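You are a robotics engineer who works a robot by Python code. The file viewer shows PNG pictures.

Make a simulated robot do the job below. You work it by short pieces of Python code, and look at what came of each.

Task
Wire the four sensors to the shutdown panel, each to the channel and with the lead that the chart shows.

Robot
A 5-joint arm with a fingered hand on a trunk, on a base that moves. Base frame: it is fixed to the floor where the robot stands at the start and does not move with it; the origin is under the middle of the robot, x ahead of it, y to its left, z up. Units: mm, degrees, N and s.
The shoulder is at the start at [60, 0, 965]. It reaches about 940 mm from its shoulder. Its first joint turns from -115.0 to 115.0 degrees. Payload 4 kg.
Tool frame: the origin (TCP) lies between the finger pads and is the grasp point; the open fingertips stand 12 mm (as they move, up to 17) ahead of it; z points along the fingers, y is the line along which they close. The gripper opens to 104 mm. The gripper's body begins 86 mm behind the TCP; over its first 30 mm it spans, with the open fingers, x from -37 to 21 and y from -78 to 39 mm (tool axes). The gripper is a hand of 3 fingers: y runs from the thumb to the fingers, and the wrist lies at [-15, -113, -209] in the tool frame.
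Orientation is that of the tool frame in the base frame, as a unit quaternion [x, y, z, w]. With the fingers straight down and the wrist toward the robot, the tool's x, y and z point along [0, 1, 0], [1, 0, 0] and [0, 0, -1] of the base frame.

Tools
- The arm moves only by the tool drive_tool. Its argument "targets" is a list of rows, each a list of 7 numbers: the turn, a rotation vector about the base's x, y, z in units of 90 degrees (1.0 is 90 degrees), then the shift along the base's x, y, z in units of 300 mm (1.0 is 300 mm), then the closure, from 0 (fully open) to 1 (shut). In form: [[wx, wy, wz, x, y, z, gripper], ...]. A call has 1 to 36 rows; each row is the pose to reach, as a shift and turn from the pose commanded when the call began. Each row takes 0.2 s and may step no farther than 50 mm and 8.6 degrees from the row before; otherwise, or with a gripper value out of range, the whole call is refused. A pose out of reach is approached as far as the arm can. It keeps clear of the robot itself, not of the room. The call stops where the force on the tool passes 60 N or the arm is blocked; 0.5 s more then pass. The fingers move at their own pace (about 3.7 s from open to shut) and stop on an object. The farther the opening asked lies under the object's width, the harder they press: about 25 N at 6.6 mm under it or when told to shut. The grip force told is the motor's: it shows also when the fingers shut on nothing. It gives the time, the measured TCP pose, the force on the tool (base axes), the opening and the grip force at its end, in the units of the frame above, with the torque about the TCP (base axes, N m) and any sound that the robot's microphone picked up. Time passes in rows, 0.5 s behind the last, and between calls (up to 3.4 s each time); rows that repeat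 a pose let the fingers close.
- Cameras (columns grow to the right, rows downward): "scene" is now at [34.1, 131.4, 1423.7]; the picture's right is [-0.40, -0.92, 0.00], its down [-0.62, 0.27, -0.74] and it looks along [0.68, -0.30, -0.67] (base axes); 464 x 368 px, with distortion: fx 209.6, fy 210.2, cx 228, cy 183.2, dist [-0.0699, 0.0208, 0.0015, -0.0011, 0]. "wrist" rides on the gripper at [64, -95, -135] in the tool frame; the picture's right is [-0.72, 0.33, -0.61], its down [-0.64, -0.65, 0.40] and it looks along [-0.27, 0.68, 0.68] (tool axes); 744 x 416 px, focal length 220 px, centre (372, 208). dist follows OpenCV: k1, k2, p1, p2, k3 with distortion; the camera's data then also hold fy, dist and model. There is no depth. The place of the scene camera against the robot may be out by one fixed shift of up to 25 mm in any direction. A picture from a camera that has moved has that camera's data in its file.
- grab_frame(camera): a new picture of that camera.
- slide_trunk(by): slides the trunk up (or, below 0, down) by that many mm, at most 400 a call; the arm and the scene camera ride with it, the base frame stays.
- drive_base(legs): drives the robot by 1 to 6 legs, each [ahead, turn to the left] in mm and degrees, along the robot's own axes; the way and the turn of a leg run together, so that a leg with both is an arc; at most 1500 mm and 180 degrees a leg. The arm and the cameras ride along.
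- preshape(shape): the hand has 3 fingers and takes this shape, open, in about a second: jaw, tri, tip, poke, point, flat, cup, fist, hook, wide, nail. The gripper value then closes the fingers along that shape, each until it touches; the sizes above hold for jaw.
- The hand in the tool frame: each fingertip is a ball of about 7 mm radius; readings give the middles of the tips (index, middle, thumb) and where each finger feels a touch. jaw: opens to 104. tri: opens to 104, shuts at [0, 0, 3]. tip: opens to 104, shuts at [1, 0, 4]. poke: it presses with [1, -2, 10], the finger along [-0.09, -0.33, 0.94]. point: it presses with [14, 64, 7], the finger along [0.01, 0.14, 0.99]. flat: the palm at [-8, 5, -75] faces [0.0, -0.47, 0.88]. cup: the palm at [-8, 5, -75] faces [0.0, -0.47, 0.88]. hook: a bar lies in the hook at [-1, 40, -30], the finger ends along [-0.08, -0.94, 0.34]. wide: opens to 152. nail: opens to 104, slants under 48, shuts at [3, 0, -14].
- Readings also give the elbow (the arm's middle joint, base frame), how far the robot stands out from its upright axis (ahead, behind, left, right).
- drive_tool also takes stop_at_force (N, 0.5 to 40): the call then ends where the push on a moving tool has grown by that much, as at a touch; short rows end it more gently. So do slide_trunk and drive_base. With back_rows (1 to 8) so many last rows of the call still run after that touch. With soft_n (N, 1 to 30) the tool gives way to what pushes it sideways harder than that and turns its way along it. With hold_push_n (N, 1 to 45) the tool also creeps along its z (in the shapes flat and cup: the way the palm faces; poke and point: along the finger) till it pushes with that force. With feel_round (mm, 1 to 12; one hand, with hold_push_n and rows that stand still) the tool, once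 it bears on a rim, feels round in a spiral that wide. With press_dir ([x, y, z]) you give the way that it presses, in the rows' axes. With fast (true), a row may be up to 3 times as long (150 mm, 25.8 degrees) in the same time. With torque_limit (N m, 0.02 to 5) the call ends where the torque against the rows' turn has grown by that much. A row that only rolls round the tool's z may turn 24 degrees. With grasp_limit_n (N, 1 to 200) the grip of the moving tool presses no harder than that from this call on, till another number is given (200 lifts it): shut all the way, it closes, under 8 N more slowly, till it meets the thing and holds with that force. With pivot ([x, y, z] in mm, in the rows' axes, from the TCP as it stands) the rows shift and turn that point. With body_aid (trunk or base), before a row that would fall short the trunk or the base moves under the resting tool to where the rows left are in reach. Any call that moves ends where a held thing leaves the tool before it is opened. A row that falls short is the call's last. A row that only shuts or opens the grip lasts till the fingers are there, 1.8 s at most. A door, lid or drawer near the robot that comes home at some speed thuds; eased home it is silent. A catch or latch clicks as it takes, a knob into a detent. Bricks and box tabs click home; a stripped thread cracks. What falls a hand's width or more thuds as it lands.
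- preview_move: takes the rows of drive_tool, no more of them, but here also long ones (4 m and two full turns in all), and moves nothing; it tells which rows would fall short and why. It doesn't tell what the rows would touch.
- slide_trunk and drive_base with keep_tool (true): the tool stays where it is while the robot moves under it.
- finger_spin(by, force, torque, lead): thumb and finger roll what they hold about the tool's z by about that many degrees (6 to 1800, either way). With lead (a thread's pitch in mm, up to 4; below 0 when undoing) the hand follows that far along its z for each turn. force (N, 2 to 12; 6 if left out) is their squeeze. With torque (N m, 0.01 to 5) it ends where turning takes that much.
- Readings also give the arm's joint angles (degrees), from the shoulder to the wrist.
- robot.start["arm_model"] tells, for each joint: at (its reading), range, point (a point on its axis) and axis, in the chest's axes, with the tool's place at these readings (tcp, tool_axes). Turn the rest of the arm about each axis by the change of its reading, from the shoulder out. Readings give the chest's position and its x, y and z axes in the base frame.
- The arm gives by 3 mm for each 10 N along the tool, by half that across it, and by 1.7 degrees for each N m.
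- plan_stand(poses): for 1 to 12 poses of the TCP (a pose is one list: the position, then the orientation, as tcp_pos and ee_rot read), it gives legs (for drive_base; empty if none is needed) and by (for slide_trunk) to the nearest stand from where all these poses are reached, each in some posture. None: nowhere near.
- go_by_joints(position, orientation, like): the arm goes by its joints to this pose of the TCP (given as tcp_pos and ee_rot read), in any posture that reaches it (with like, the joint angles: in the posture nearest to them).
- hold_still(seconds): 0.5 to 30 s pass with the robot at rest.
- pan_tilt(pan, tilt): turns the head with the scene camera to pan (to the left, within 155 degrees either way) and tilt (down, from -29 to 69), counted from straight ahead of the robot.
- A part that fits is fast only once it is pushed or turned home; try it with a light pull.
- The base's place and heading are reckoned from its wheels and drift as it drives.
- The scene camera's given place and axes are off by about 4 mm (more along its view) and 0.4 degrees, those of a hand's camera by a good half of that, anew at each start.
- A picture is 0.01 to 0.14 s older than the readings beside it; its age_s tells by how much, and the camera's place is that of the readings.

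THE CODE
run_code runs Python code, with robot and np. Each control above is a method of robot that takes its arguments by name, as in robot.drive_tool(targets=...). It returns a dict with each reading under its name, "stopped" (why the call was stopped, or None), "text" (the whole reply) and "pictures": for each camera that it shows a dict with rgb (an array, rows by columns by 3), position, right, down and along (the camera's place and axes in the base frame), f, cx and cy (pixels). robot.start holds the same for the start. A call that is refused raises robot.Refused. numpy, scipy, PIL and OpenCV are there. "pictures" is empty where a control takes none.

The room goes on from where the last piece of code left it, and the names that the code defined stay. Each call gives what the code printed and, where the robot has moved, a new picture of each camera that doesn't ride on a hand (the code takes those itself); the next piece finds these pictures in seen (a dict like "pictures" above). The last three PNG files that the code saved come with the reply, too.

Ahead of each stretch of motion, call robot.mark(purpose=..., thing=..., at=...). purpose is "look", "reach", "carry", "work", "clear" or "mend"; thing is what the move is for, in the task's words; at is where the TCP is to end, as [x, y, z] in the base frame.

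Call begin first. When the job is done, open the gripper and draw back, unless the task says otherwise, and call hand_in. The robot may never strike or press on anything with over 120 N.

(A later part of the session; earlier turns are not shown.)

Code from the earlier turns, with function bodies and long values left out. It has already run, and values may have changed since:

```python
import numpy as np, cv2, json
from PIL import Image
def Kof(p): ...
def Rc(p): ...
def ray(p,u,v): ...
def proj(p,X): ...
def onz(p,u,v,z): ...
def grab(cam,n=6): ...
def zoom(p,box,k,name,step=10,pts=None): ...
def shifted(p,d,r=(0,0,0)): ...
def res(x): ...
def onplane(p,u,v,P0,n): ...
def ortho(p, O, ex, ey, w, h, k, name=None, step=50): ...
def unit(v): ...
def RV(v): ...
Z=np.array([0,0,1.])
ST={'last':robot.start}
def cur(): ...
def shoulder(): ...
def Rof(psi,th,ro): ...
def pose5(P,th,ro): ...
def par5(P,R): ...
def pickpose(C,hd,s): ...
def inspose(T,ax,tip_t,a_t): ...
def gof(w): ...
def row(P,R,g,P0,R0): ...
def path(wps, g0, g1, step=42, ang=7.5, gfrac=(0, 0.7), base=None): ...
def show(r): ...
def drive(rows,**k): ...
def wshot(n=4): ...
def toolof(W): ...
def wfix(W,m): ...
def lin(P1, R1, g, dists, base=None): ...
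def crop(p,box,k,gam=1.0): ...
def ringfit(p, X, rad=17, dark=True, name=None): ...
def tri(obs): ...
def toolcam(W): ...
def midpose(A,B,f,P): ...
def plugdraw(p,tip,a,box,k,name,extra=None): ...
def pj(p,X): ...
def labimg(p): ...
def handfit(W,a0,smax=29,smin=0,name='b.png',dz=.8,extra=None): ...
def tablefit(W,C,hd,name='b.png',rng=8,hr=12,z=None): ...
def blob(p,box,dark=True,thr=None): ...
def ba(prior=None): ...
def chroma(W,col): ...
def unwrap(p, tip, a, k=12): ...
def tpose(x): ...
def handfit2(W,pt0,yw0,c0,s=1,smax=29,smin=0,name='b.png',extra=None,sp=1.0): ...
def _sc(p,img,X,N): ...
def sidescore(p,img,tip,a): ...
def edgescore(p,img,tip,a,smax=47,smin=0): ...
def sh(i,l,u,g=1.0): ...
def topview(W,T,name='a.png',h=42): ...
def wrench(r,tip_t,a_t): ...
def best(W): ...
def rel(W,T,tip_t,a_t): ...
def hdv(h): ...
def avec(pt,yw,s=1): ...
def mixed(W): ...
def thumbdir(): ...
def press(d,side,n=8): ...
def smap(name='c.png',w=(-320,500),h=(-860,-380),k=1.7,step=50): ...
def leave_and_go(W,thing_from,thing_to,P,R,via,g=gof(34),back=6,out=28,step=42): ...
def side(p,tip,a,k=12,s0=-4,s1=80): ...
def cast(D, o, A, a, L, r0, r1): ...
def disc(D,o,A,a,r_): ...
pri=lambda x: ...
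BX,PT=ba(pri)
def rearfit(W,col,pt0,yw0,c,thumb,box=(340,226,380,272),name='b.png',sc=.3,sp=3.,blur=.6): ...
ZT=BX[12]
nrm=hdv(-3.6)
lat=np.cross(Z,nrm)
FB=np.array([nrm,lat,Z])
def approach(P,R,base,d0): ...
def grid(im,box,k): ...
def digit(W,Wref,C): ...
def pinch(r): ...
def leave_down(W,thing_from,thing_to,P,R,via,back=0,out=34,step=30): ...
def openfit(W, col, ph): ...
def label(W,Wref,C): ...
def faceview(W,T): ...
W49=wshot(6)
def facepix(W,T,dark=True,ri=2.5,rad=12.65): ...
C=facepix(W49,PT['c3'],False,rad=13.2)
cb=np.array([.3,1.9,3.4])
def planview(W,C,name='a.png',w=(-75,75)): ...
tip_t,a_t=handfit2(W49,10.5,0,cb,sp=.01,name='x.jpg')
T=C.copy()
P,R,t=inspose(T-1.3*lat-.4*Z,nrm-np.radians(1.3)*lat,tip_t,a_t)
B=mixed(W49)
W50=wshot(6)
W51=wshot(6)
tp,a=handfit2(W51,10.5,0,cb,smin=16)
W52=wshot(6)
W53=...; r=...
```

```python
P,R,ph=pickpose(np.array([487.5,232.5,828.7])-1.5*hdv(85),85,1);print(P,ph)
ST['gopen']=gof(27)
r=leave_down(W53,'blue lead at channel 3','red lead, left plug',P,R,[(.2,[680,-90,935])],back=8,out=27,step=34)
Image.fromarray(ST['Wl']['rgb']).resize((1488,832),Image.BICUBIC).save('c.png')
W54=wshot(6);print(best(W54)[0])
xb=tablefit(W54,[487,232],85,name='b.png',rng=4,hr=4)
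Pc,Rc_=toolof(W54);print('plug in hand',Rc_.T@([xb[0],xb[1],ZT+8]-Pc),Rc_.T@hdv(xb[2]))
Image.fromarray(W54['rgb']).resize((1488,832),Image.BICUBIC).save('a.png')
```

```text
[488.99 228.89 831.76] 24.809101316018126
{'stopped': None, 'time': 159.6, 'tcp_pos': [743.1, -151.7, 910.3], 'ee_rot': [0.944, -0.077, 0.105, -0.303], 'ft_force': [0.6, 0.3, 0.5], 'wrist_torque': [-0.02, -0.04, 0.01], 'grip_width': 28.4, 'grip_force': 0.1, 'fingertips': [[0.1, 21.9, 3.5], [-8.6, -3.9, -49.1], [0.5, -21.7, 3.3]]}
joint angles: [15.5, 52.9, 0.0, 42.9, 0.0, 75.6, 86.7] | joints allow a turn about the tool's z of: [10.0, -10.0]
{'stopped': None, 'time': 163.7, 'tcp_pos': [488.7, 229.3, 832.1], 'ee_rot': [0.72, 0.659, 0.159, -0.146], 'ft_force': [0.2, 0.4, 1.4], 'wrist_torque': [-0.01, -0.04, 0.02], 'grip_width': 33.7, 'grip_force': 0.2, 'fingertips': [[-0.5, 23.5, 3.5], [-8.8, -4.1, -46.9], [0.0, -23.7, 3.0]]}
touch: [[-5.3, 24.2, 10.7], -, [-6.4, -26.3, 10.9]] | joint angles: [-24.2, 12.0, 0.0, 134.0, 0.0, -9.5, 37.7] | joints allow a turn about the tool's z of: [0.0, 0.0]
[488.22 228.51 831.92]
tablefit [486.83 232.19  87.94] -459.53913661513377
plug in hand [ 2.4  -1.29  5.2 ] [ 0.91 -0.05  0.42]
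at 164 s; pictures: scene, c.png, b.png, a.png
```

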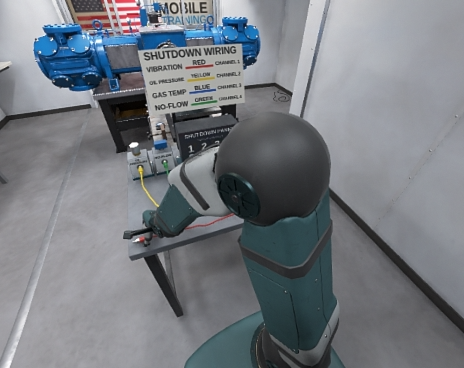

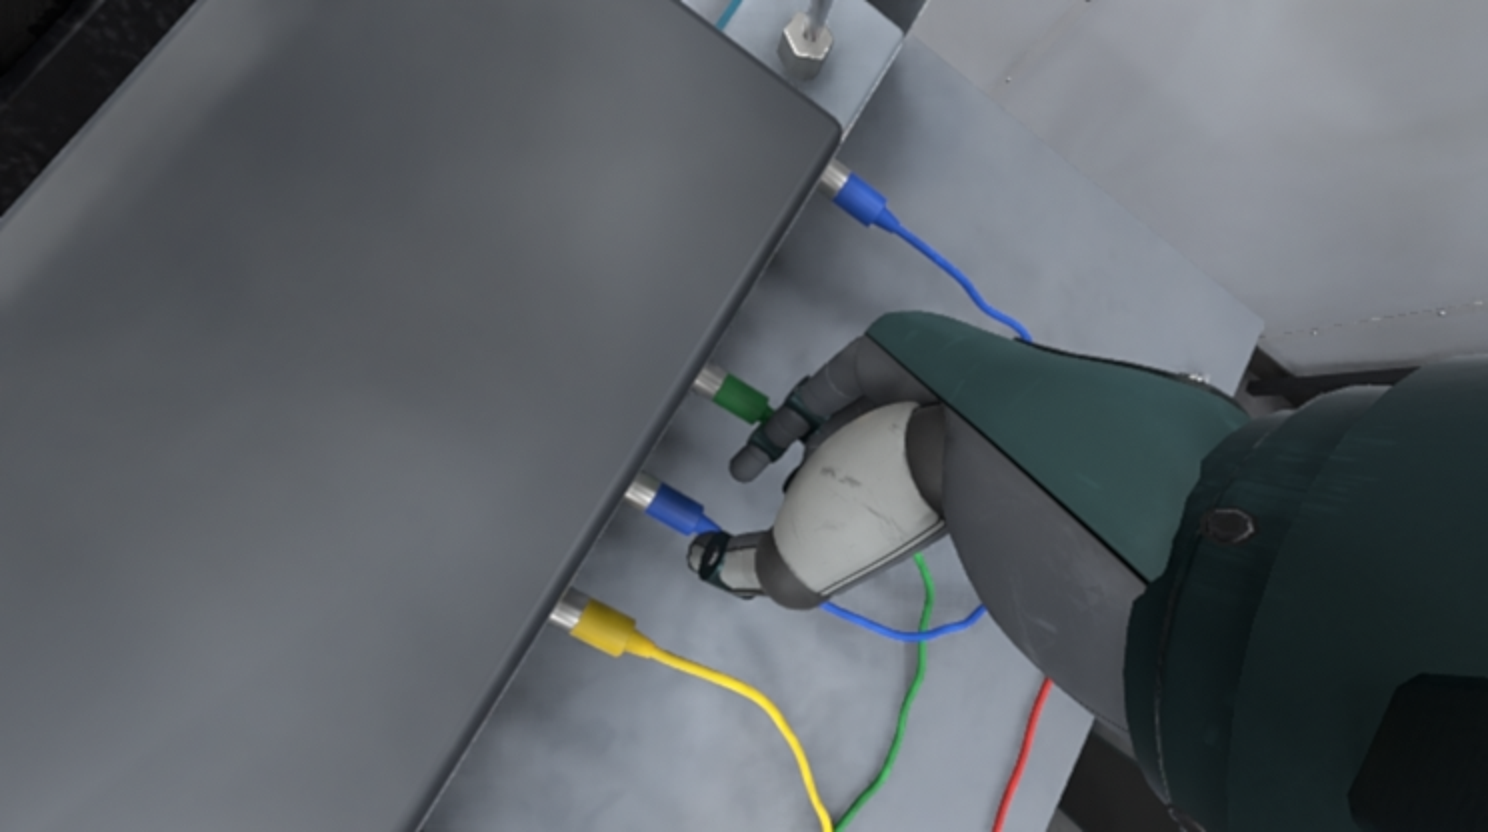

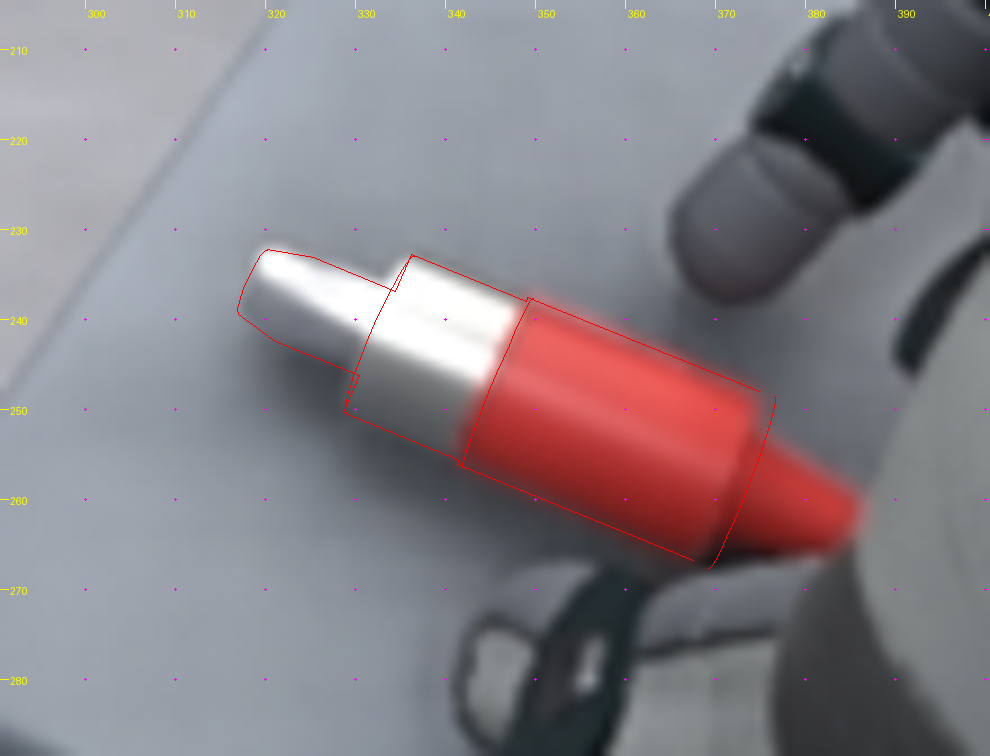

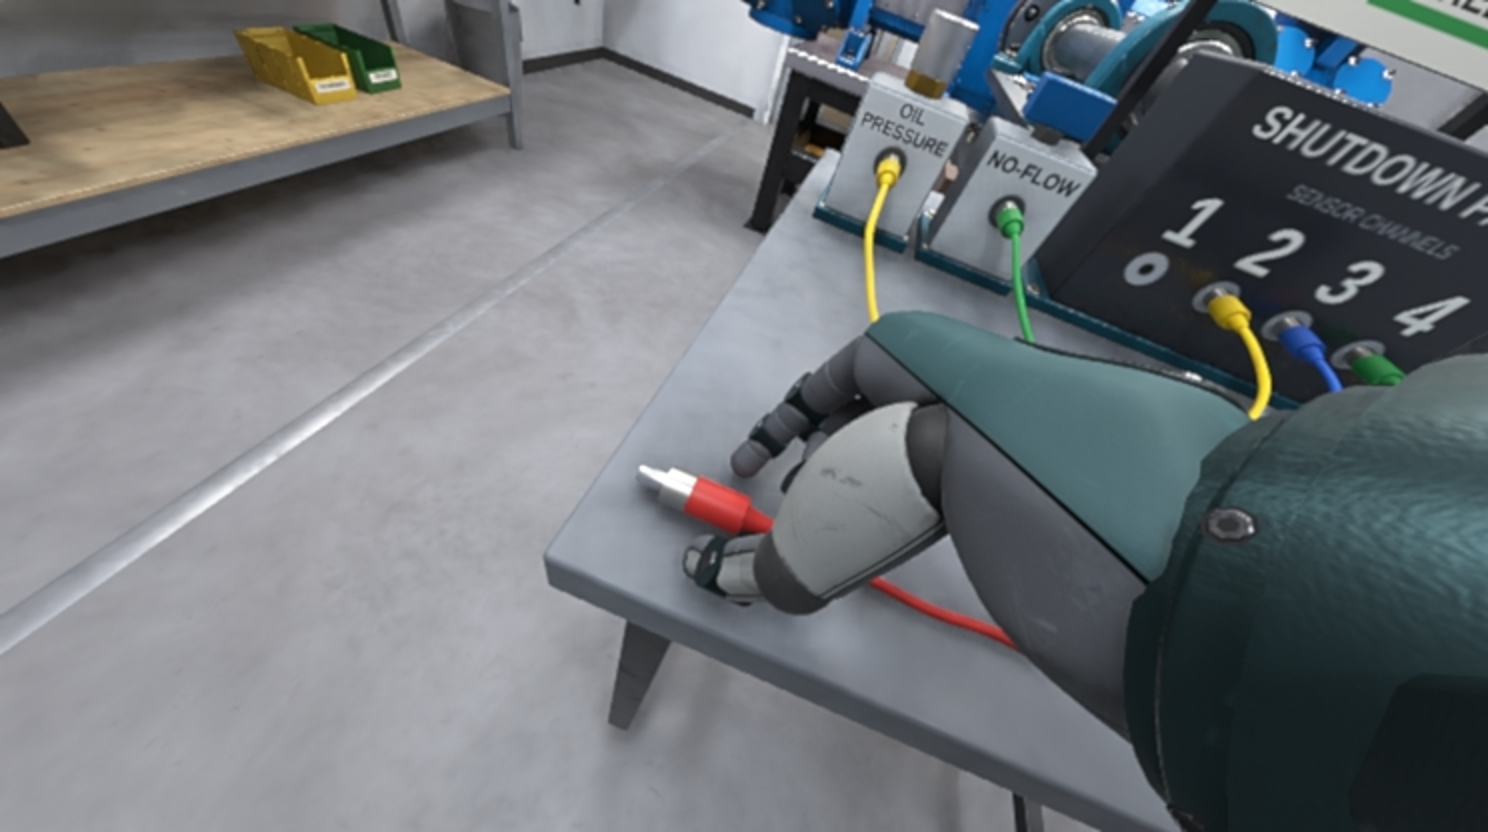

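```python
r=drive([[0,0,0,0,0,0,1.0]])
assert r['grip_force']>8 and 5<r['grip_width']<13
W55=wshot(6);cr=pinch(r);print(cr);tp,a=handfit2(W55,ph,-4,cr,name='x.jpg',sp=.1)
a_t=avec(ph,-1);tip_t=cr+37.5*a_t
T=PT['c1'].copy()
P,R,t=inspose(T-nrm*14,nrm,tip_t,a_t);print(t,par5(P+nrm*36,R)[4])
robot.mark(purpose='carry',thing='red lead to channel 1',at=(P+nrm*14).round().tolist())
A=best(W55)
r=drive(path([midpose(A,(P,R),.04,A[0]+[8,-14,35]),midpose(A,(P,R),.6,[630,70,915]),midpose(A,(P,R),.97,P+[-28,12,20]),(P,R)],1,1,step=26,ang=7,base=A))
W56=wshot(6)
C=facepix(W56,T,False,rad=13.2);cr=(cr+pinch(r))/2;print(cr)
tip_t,a_t=handfit2(W56,ph-.5,0,cr,sp=.01);rel(W56,C,tip_t,a_t)
planview(W56,C,w=(-25,130))
Image.fromarray(np.vstack([unwrap(toolcam(W),*handfit2(W,pt,0,cr,name='x.jpg',sp=.01)) for W,pt in[(W55,ph),(W56,ph-3),(W56,ph),(W56,ph+3)]])).save('x.jpg')
bl=(310,210,395,290);Image.fromarray(np.hstack([grid(crop(W,bl,9,.7),bl,9) for W in(W55,W56)])).save('c.png')
```

```text
{'stopped': None, 'time': 165.4, 'tcp_pos': [488.7, 229.5, 832.0], 'ee_rot': [0.721, 0.659, 0.158, -0.147], 'ft_force': [0.0, 0.2, 1.8], 'wrist_torque': [-0.01, -0.02, 0.0], 'grip_width': 6.7, 'grip_force': 11.0, 'fingertips': [[1.2, 8.9, 3.4], [-8.9, -4.2, -52.5], [1.4, -14.2, 3.5]]}
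mean force: [-0.01, -0.2, 2.48] | touch: [[0.7, 6.2, 3.9], -, [0.0, -9.4, 4.2]] | joint angles: [-24.3, 12.0, 0.0, 134.0, 0.0, -9.4, 37.7] | joints allow a turn about the tool's z of: [0.0, 0.0]
[ 0.82 -2.12  3.75]
pitch,yaw,along,off [24.81 -3.97  2.16 -0.04] tip [34.47 -4.73 19.33]
39.696759182371856 626.1986559720102
{'stopped': None, 'time': 169.5, 'tcp_pos': [733.4, -18.6, 884.7], 'ee_rot': [0.917, -0.112, 0.206, -0.323], 'ft_force': [0.7, 0.7, 1.1], 'wrist_torque': [0.0, -0.02, -0.02], 'grip_width': 5.6, 'grip_force': 10.9, 'fingertips': [[1.9, 10.4, 5.4], [-8.6, -2.1, -59.5], [1.4, -14.2, 3.5]]}
touch: [[2.1, 6.3, 3.5], -, [1.7, -8.8, 2.8]] | joint angles: [4.2, 37.6, 0.0, 76.5, 0.0, 47.5, 105.7] | joints allow a turn about the tool's z of: [0.0, 0.0]
socket shift (in,left) [ 0.03 -0.83] [788.91 -21.47 882.39] score -17.931635
[ 1.3  -1.85  3.77]
pitch,yaw,along,off [24.31 -1.79  1.98 -0.65] tip [34.98 -3.52 19.38]
cam tip-socket (in,left,up) [-15.4    2.41   0.76] axis deg [0.36 0.38]
best tip-socket (in,left,up) [-15.52   2.87   1.16] axis deg [0.27 0.4 ]
pitch,yaw,along,off [24.81 -4.12  1.66 -0.37] tip [34.49 -4.78 19.34]
pitch,yaw,along,off [21.81 -3.15  2.05 -0.69] tip [35.64 -4.44 17.93]
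pitch,yaw,along,off [24.81 -1.55  1.96 -0.64] tip [34.84 -3.36 19.66]
pitch,yaw,along,off [27.81 -0.05  1.97 -0.57] tip [34.   -2.34 21.36]
at 170 s; pictures: scene, b.png, a.png, c.png
```

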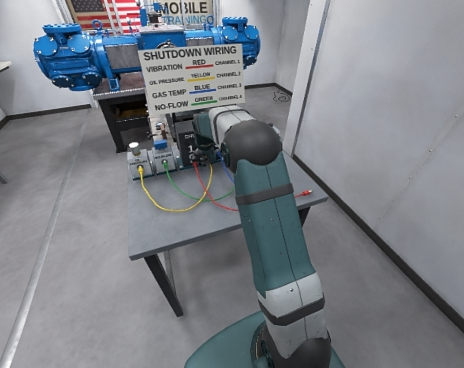

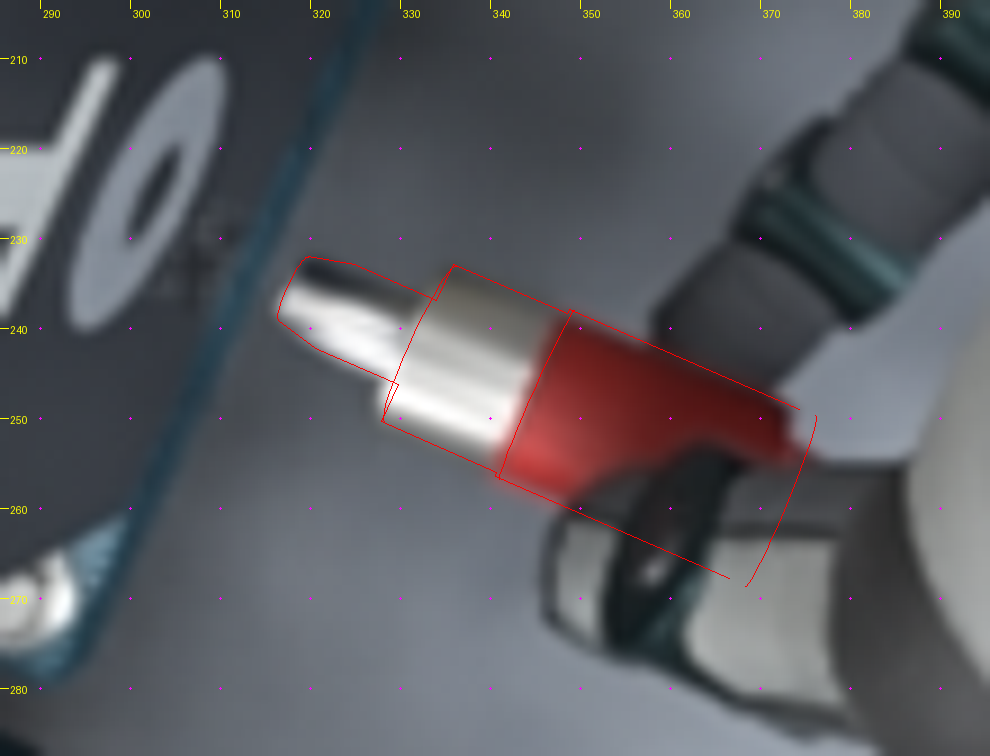

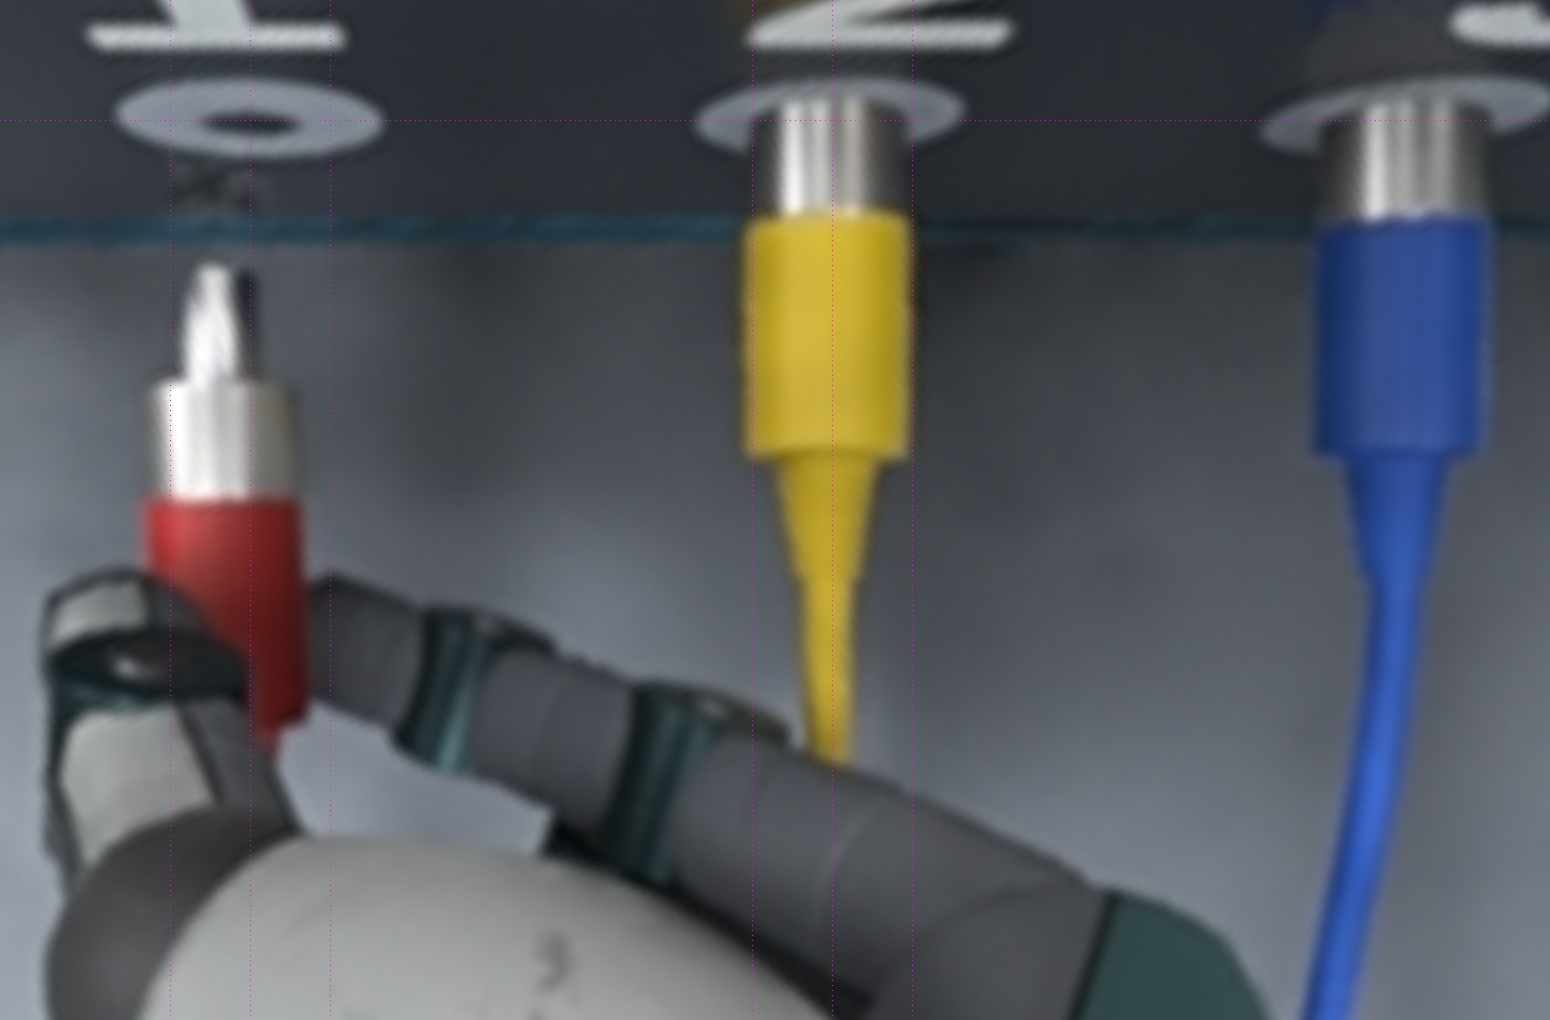

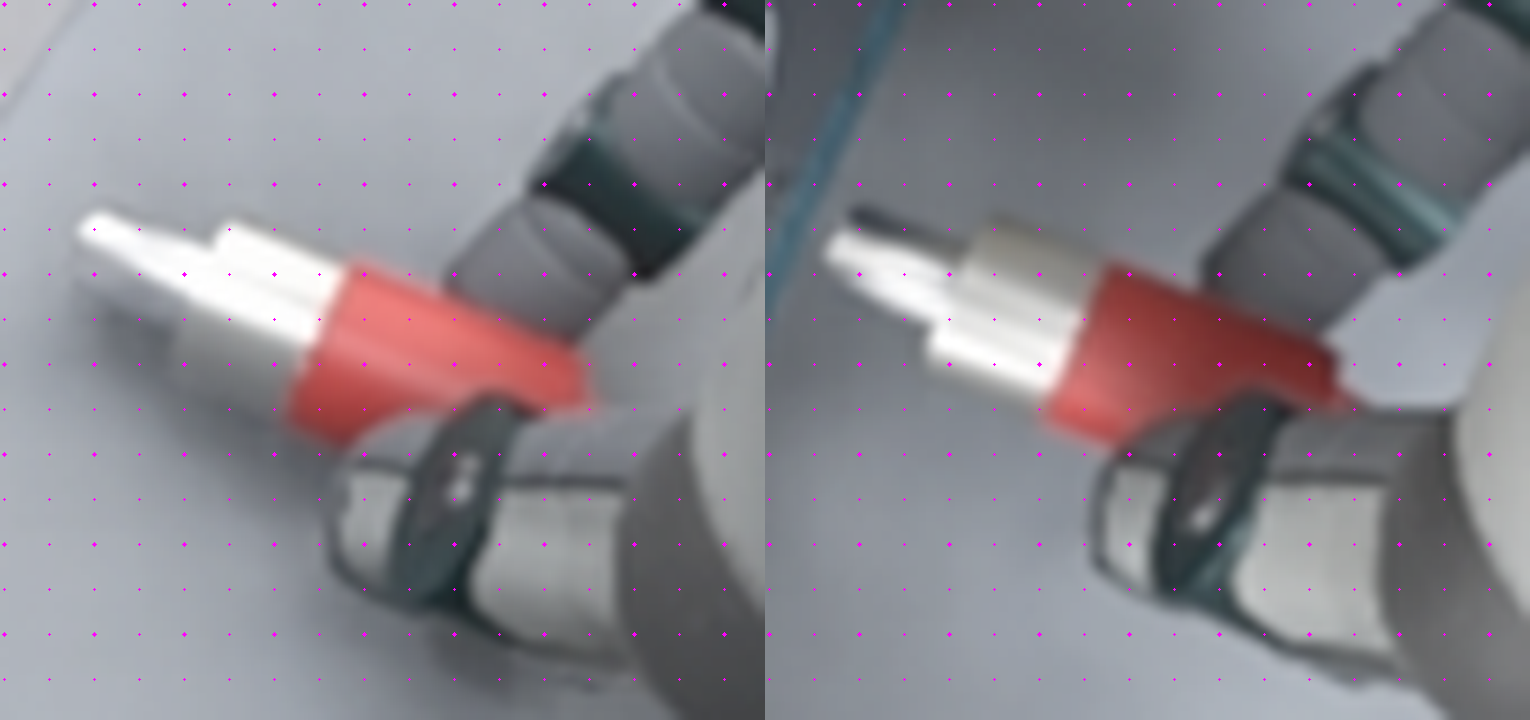

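```python
T=C.copy()
robot.mark(purpose='work',thing='red lead into channel 1',at=(cur()[0]+nrm*28-3*lat).round().tolist())
r=drive([sh(3,-1.5,-.6),sh(7,-3,-1.2),sh(10,-3,-1.2),sh(12,-3,-1.2)]+[sh(d,-3,-1.2) for d in np.arange(13.5,27,1.2)],stop_at_force=4)
W57=wshot(6)
tp,a=handfit2(W57,ph-.5,0,cr,smin=10,sp=.01);rel(W57,T,tp,a);wrench(r,tp,a);planview(W57,T,w=(-25,130))
```

```text
{'stopped': "stopped in row 9: the force on the tool changed by as much as was asked; the commanded pose now lies on the row's line, as far along as the tool got", 'time': 171.9, 'tcp_pos': [749.0, -22.9, 881.5], 'ee_rot': [0.917, -0.112, 0.206, -0.323], 'ft_force': [-1.7, -0.2, -0.5], 'wrist_torque': [-0.01, 0.01, 0.02], 'grip_width': 6.6, 'grip_force': 18.2, 'fingertips': [[0.5, 10.1, 4.4], [-8.6, -2.1, -59.5], [1.4, -14.2, 3.5]]}
touch: [[0.8, 5.6, 3.8], -, [1.1, -8.3, 2.0]] | joint angles: [4.5, 40.7, 0.0, 71.7, 0.0, 49.1, 105.5] | joints allow a turn about the tool's z of: [0.0, 0.0] | stopped in row 9: the force on the tool changed by as much as was asked; the commanded pose now lies on the row's line, as far along as the tool got
pitch,yaw,along,off [24.31 -0.37  1.41 -0.41] tip [34.48 -2.41 19.01]
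cam tip-socket (in,left,up) [ 0.1 -0.8 -1.9] axis deg [-0.79 -0.54]
best tip-socket (in,left,up) [-0.17 -0.85 -2.08] axis deg [-0.85 -0.51]
F(in,left,up) [-1.68 -0.31  0.  ] M at pin [-0.01  0.01  0.03]
at 172 s; pictures: scene, b.png, a.png
```

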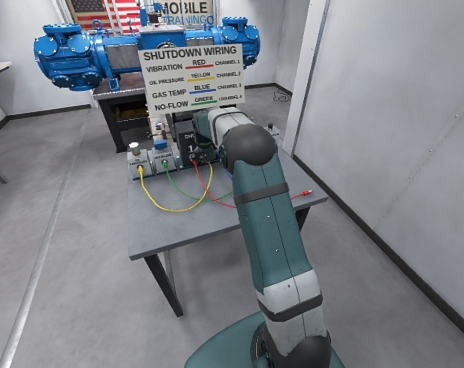

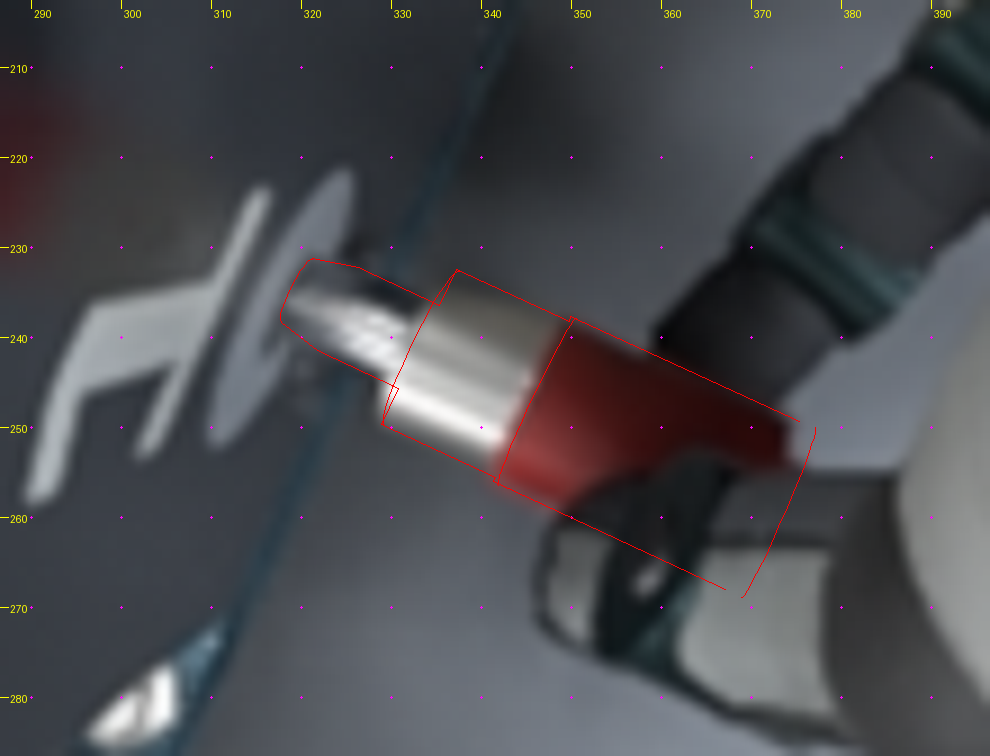

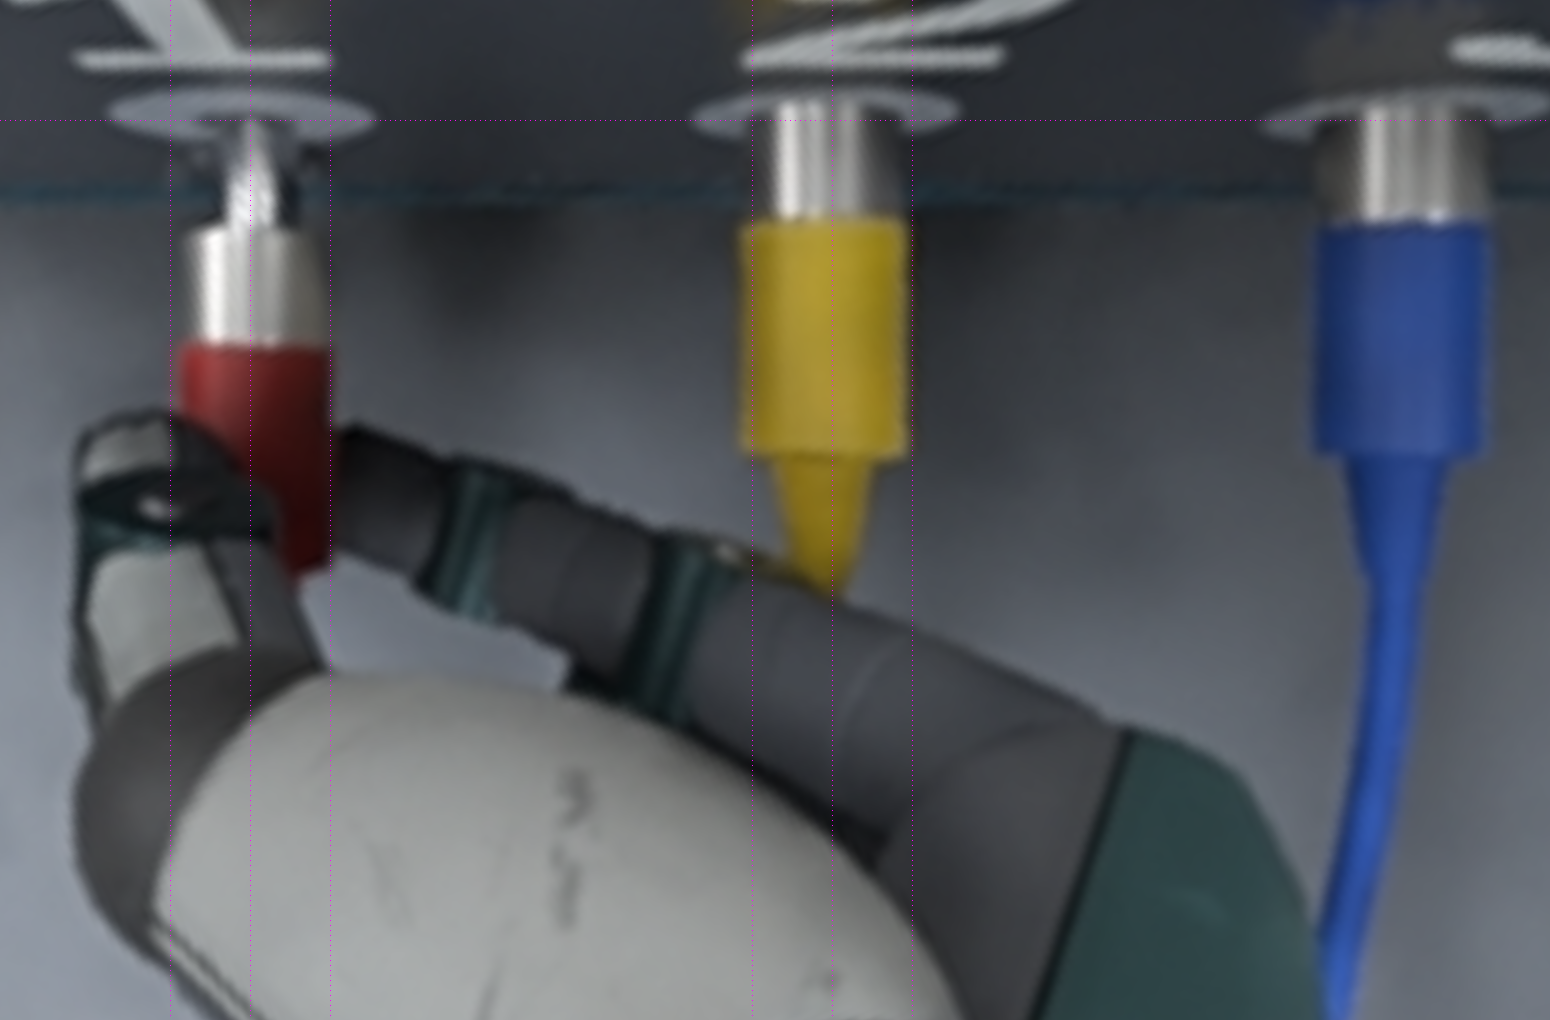

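```python
r=drive([sh(-1,.7,1),sh(-1,1.4,2)]+[sh(d,1.4,2) for d in np.arange(0,13,1.2)],stop_at_force=4.5)
W58=wshot(6)
tp,a=handfit2(W58,ph-.5,0,cr,smin=12,sp=.01);rel(W58,T,tp,a);wrench(r,tp,a);planview(W58,T,w=(-25,130))
```

```text
{'stopped': "stopped in row 11: the force on the tool changed by as much as was asked; the commanded pose now lies on the row's line, as far along as the tool got", 'time': 174.7, 'tcp_pos': [755.7, -23.0, 885.1], 'ee_rot': [0.917, -0.112, 0.206, -0.323], 'ft_force': [-1.2, -0.4, 0.2], 'wrist_torque': [0.0, 0.04, 0.0], 'grip_width': 5.9, 'grip_force': 25.4, 'fingertips': [[0.5, 10.1, 4.4], [-8.6, -2.1, -59.5], [0.8, -12.7, 3.0]]}
touch: [[0.9, 5.6, 4.0], -, [1.3, -8.6, 2.2]] | joint angles: [4.4, 41.7, 0.0, 69.5, 0.0, 50.3, 105.5] | joints allow a turn about the tool's z of: [0.0, 0.0] | stopped in row 11: the force on the tool changed by as much as was asked; the commanded pose now lies on the row's line, as far along as the tool got
pitch,yaw,along,off [24.31 -1.77  1.25 -0.27] tip [34.32 -3.19 18.86]
cam tip-socket (in,left,up) [ 5.55 -0.13  1.9 ] axis deg [0.27 0.46]
best tip-socket (in,left,up) [ 5.81 -0.08  1.9 ] axis deg [0.22 0.43]
F(in,left,up) [-1.17 -0.47  0.7 ] M at pin [-0.01  0.06  0.01]
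at 175 s; pictures: scene, b.png, a.png
```

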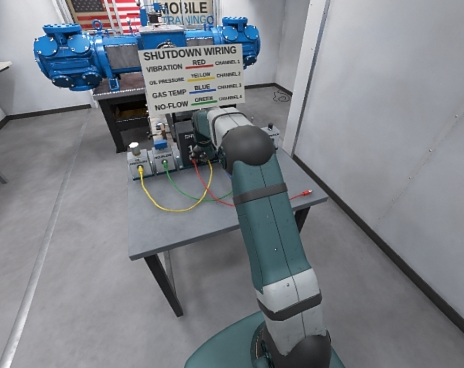

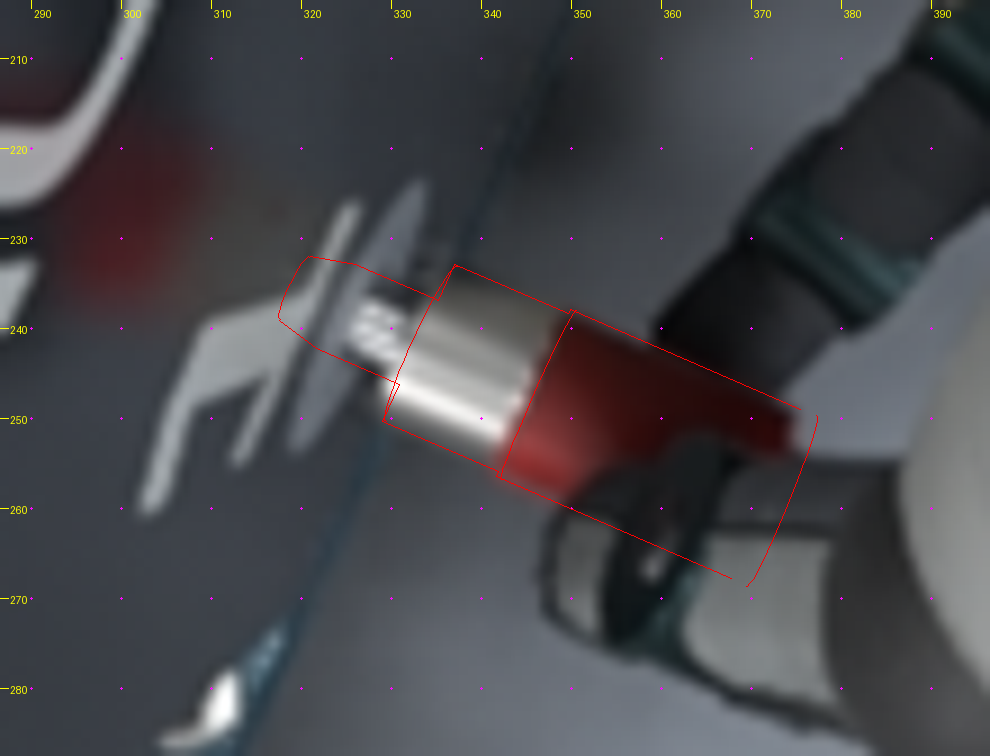

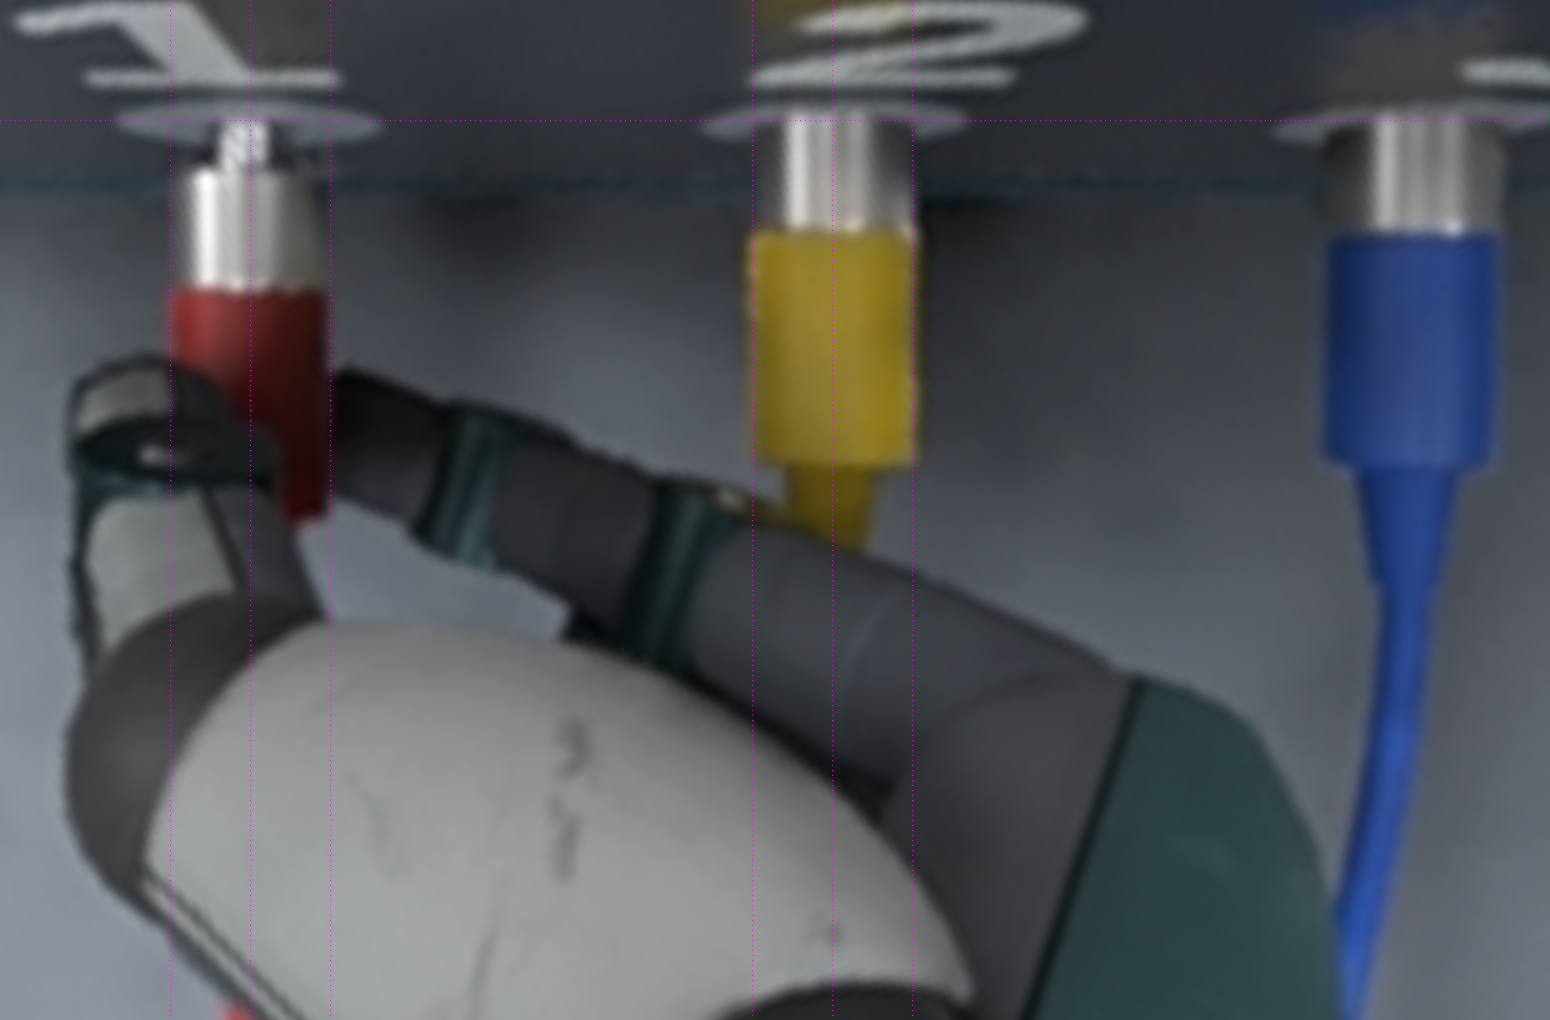

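```python
import inspect
robot.mark(purpose='work',thing='red lead plug into channel 1',at=[float(v) for v in (np.array([755.7,-23,885.1])+nrm*7)])
r=drive(press(16.5,2.4))
print(r['text'])
```

```text
{'stopped': None, 'time': 176.6, 'tcp_pos': [767.1, -24.8, 886.9], 'ee_rot': [0.918, -0.114, 0.201, -0.324], 'ft_force': [-18.2, -1.1, -0.8], 'wrist_torque': [0.06, 0.13, -0.08], 'grip_width': 6.0, 'grip_force': 24.7, 'fingertips': [[1.1, 10.9, 4.3], [-8.6, -2.1, -59.5], [-3.0, -12.3, 2.6]]}
touch: [[0.9, 7.5, 3.9], -, [-3.0, -7.9, 1.6]] | joint angles: [4.3, 44.6, 0.0, 64.3, 0.0, 53.3, 105.7] | joints allow a turn about the tool's z of: [0.0, 0.0] | heard: snap
time: 176.6
tcp_pos: [767.1, -24.8, 886.9]
ee_rot: [0.918, -0.114, 0.201, -0.324]
ft_force: [-18.2, -1.1, -0.8]
wrist_torque: [0.06, 0.13, -0.08]
grip_width: 6.0
grip_force: 24.7
shape: tip
fingertips: [[1.1, 10.9, 4.3], [-8.6, -2.1, -59.5], [-3.0, -12.3, 2.6]]
touch: [[0.9, 7.5, 3.9], -, [-3.0, -7.9, 1.6]]
joint angles: [4.3, 44.6, 0.0, 64.3, 0.0, 53.3, 105.7]
elbow: [325.4, -20.6, 1180.5]
joints allow a turn about the tool's z of: [0.0, 0.0]
trunk travel left (down, up): [-478.0, 512.0]
robot x, y, heading: [-2.9, -0.5, -0.1]
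stands out: [784.0, 286.0, 326.0, 326.0]
chest position: [-1.7, 0.1, 965.0]
chest axes: [[1.0, -0.0001, 0.0017], [0.0001, 1.0, 0.0001], [-0.0017, -0.0001, 1.0]]
head pan, tilt: [-23.7, 42.3]
heard: snap
at 177 s; pictures: scene
```

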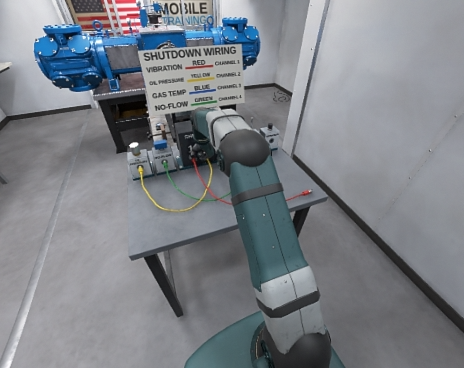

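```python
F=-(np.array(r['ft_force'])@nrm); r=drive(press(-(F+6)*.46,-2.2,4))
W=wshot()
planview(W,T,w=(-25,130))
```

```text
{'stopped': None, 'time': 178.1, 'tcp_pos': [763.6, -24.0, 885.3], 'ee_rot': [0.916, -0.112, 0.207, -0.324], 'ft_force': [3.4, -1.3, 1.1], 'wrist_torque': [-0.02, 0.02, -0.02], 'grip_width': 6.0, 'grip_force': 24.7, 'fingertips': [[0.6, 9.8, 4.1], [-8.6, -2.1, -59.5], [-1.3, -13.3, 2.1]]}
touch: [[0.6, 7.1, 4.0], -, [-0.2, -8.1, 2.8]] | joint angles: [4.3, 43.1, 0.0, 67.1, 0.0, 51.2, 105.7] | joints allow a turn about the tool's z of: [0.0, 0.0]
at 178 s; pictures: scene, a.png
```

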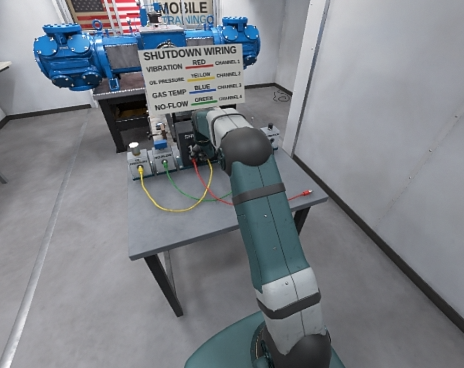

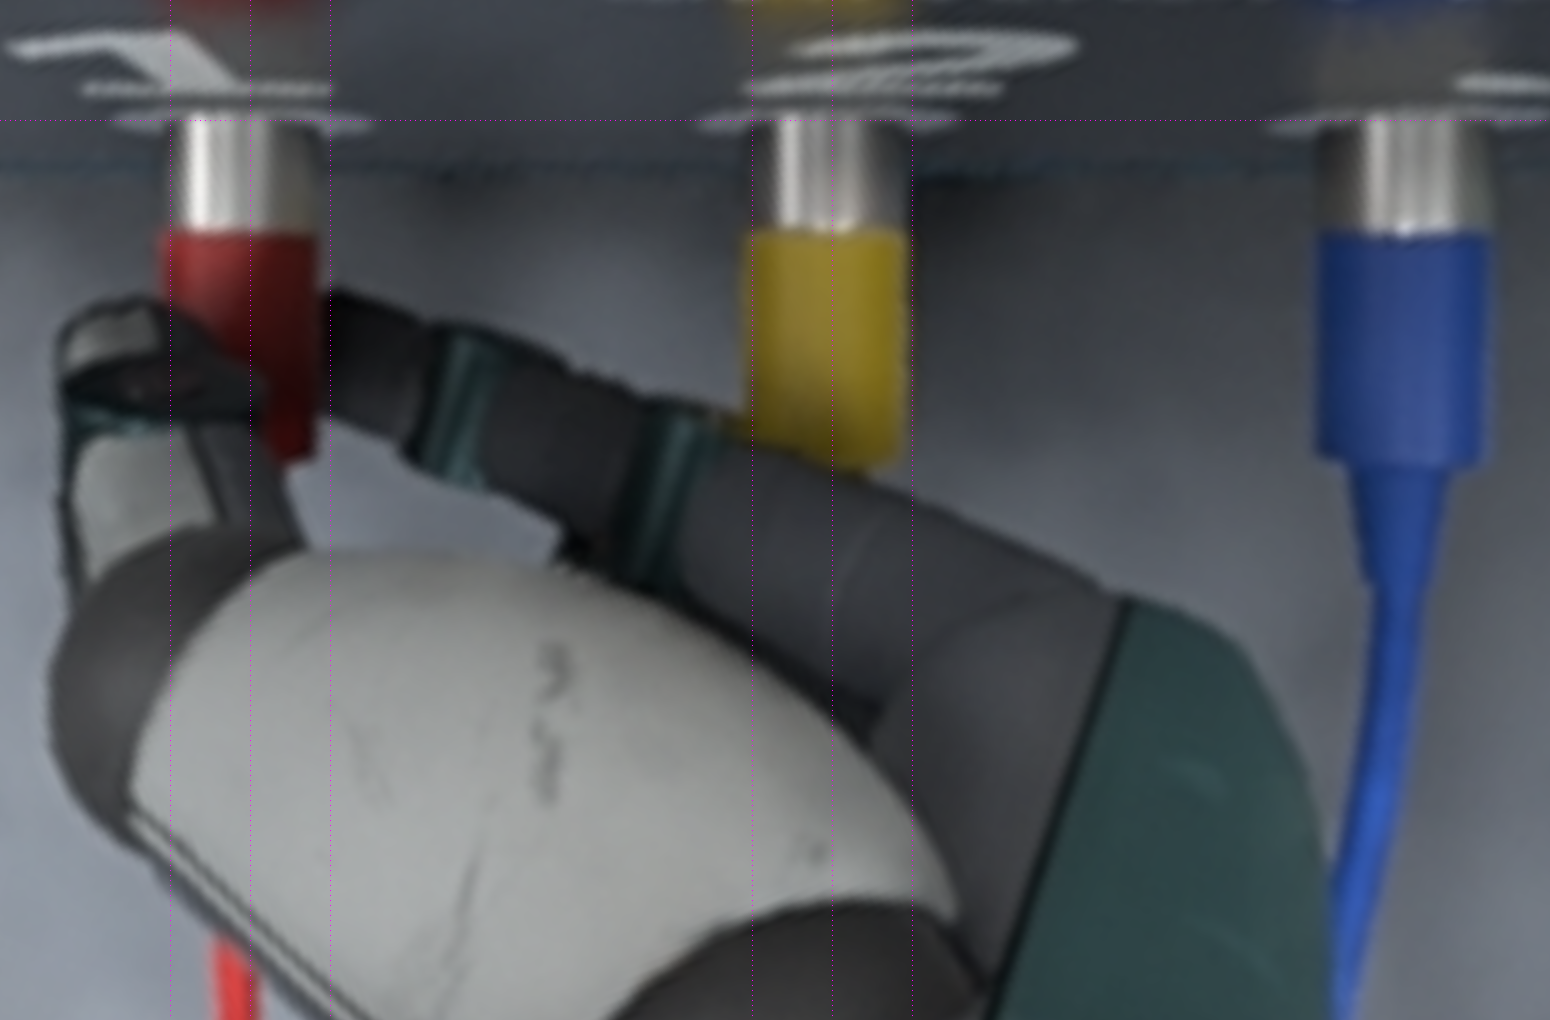

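```python
Wc1=W
S=smap()
S=smap('a.png',(240,440),(-540,-380),6,20)
from PIL import Image
Image.fromarray(np.asarray(W['rgb']).astype(np.uint8)).resize((1488,832),Image.LANCZOS).save('b.png')
```

```text
at 178 s; pictures: c.png, a.png, b.png
```

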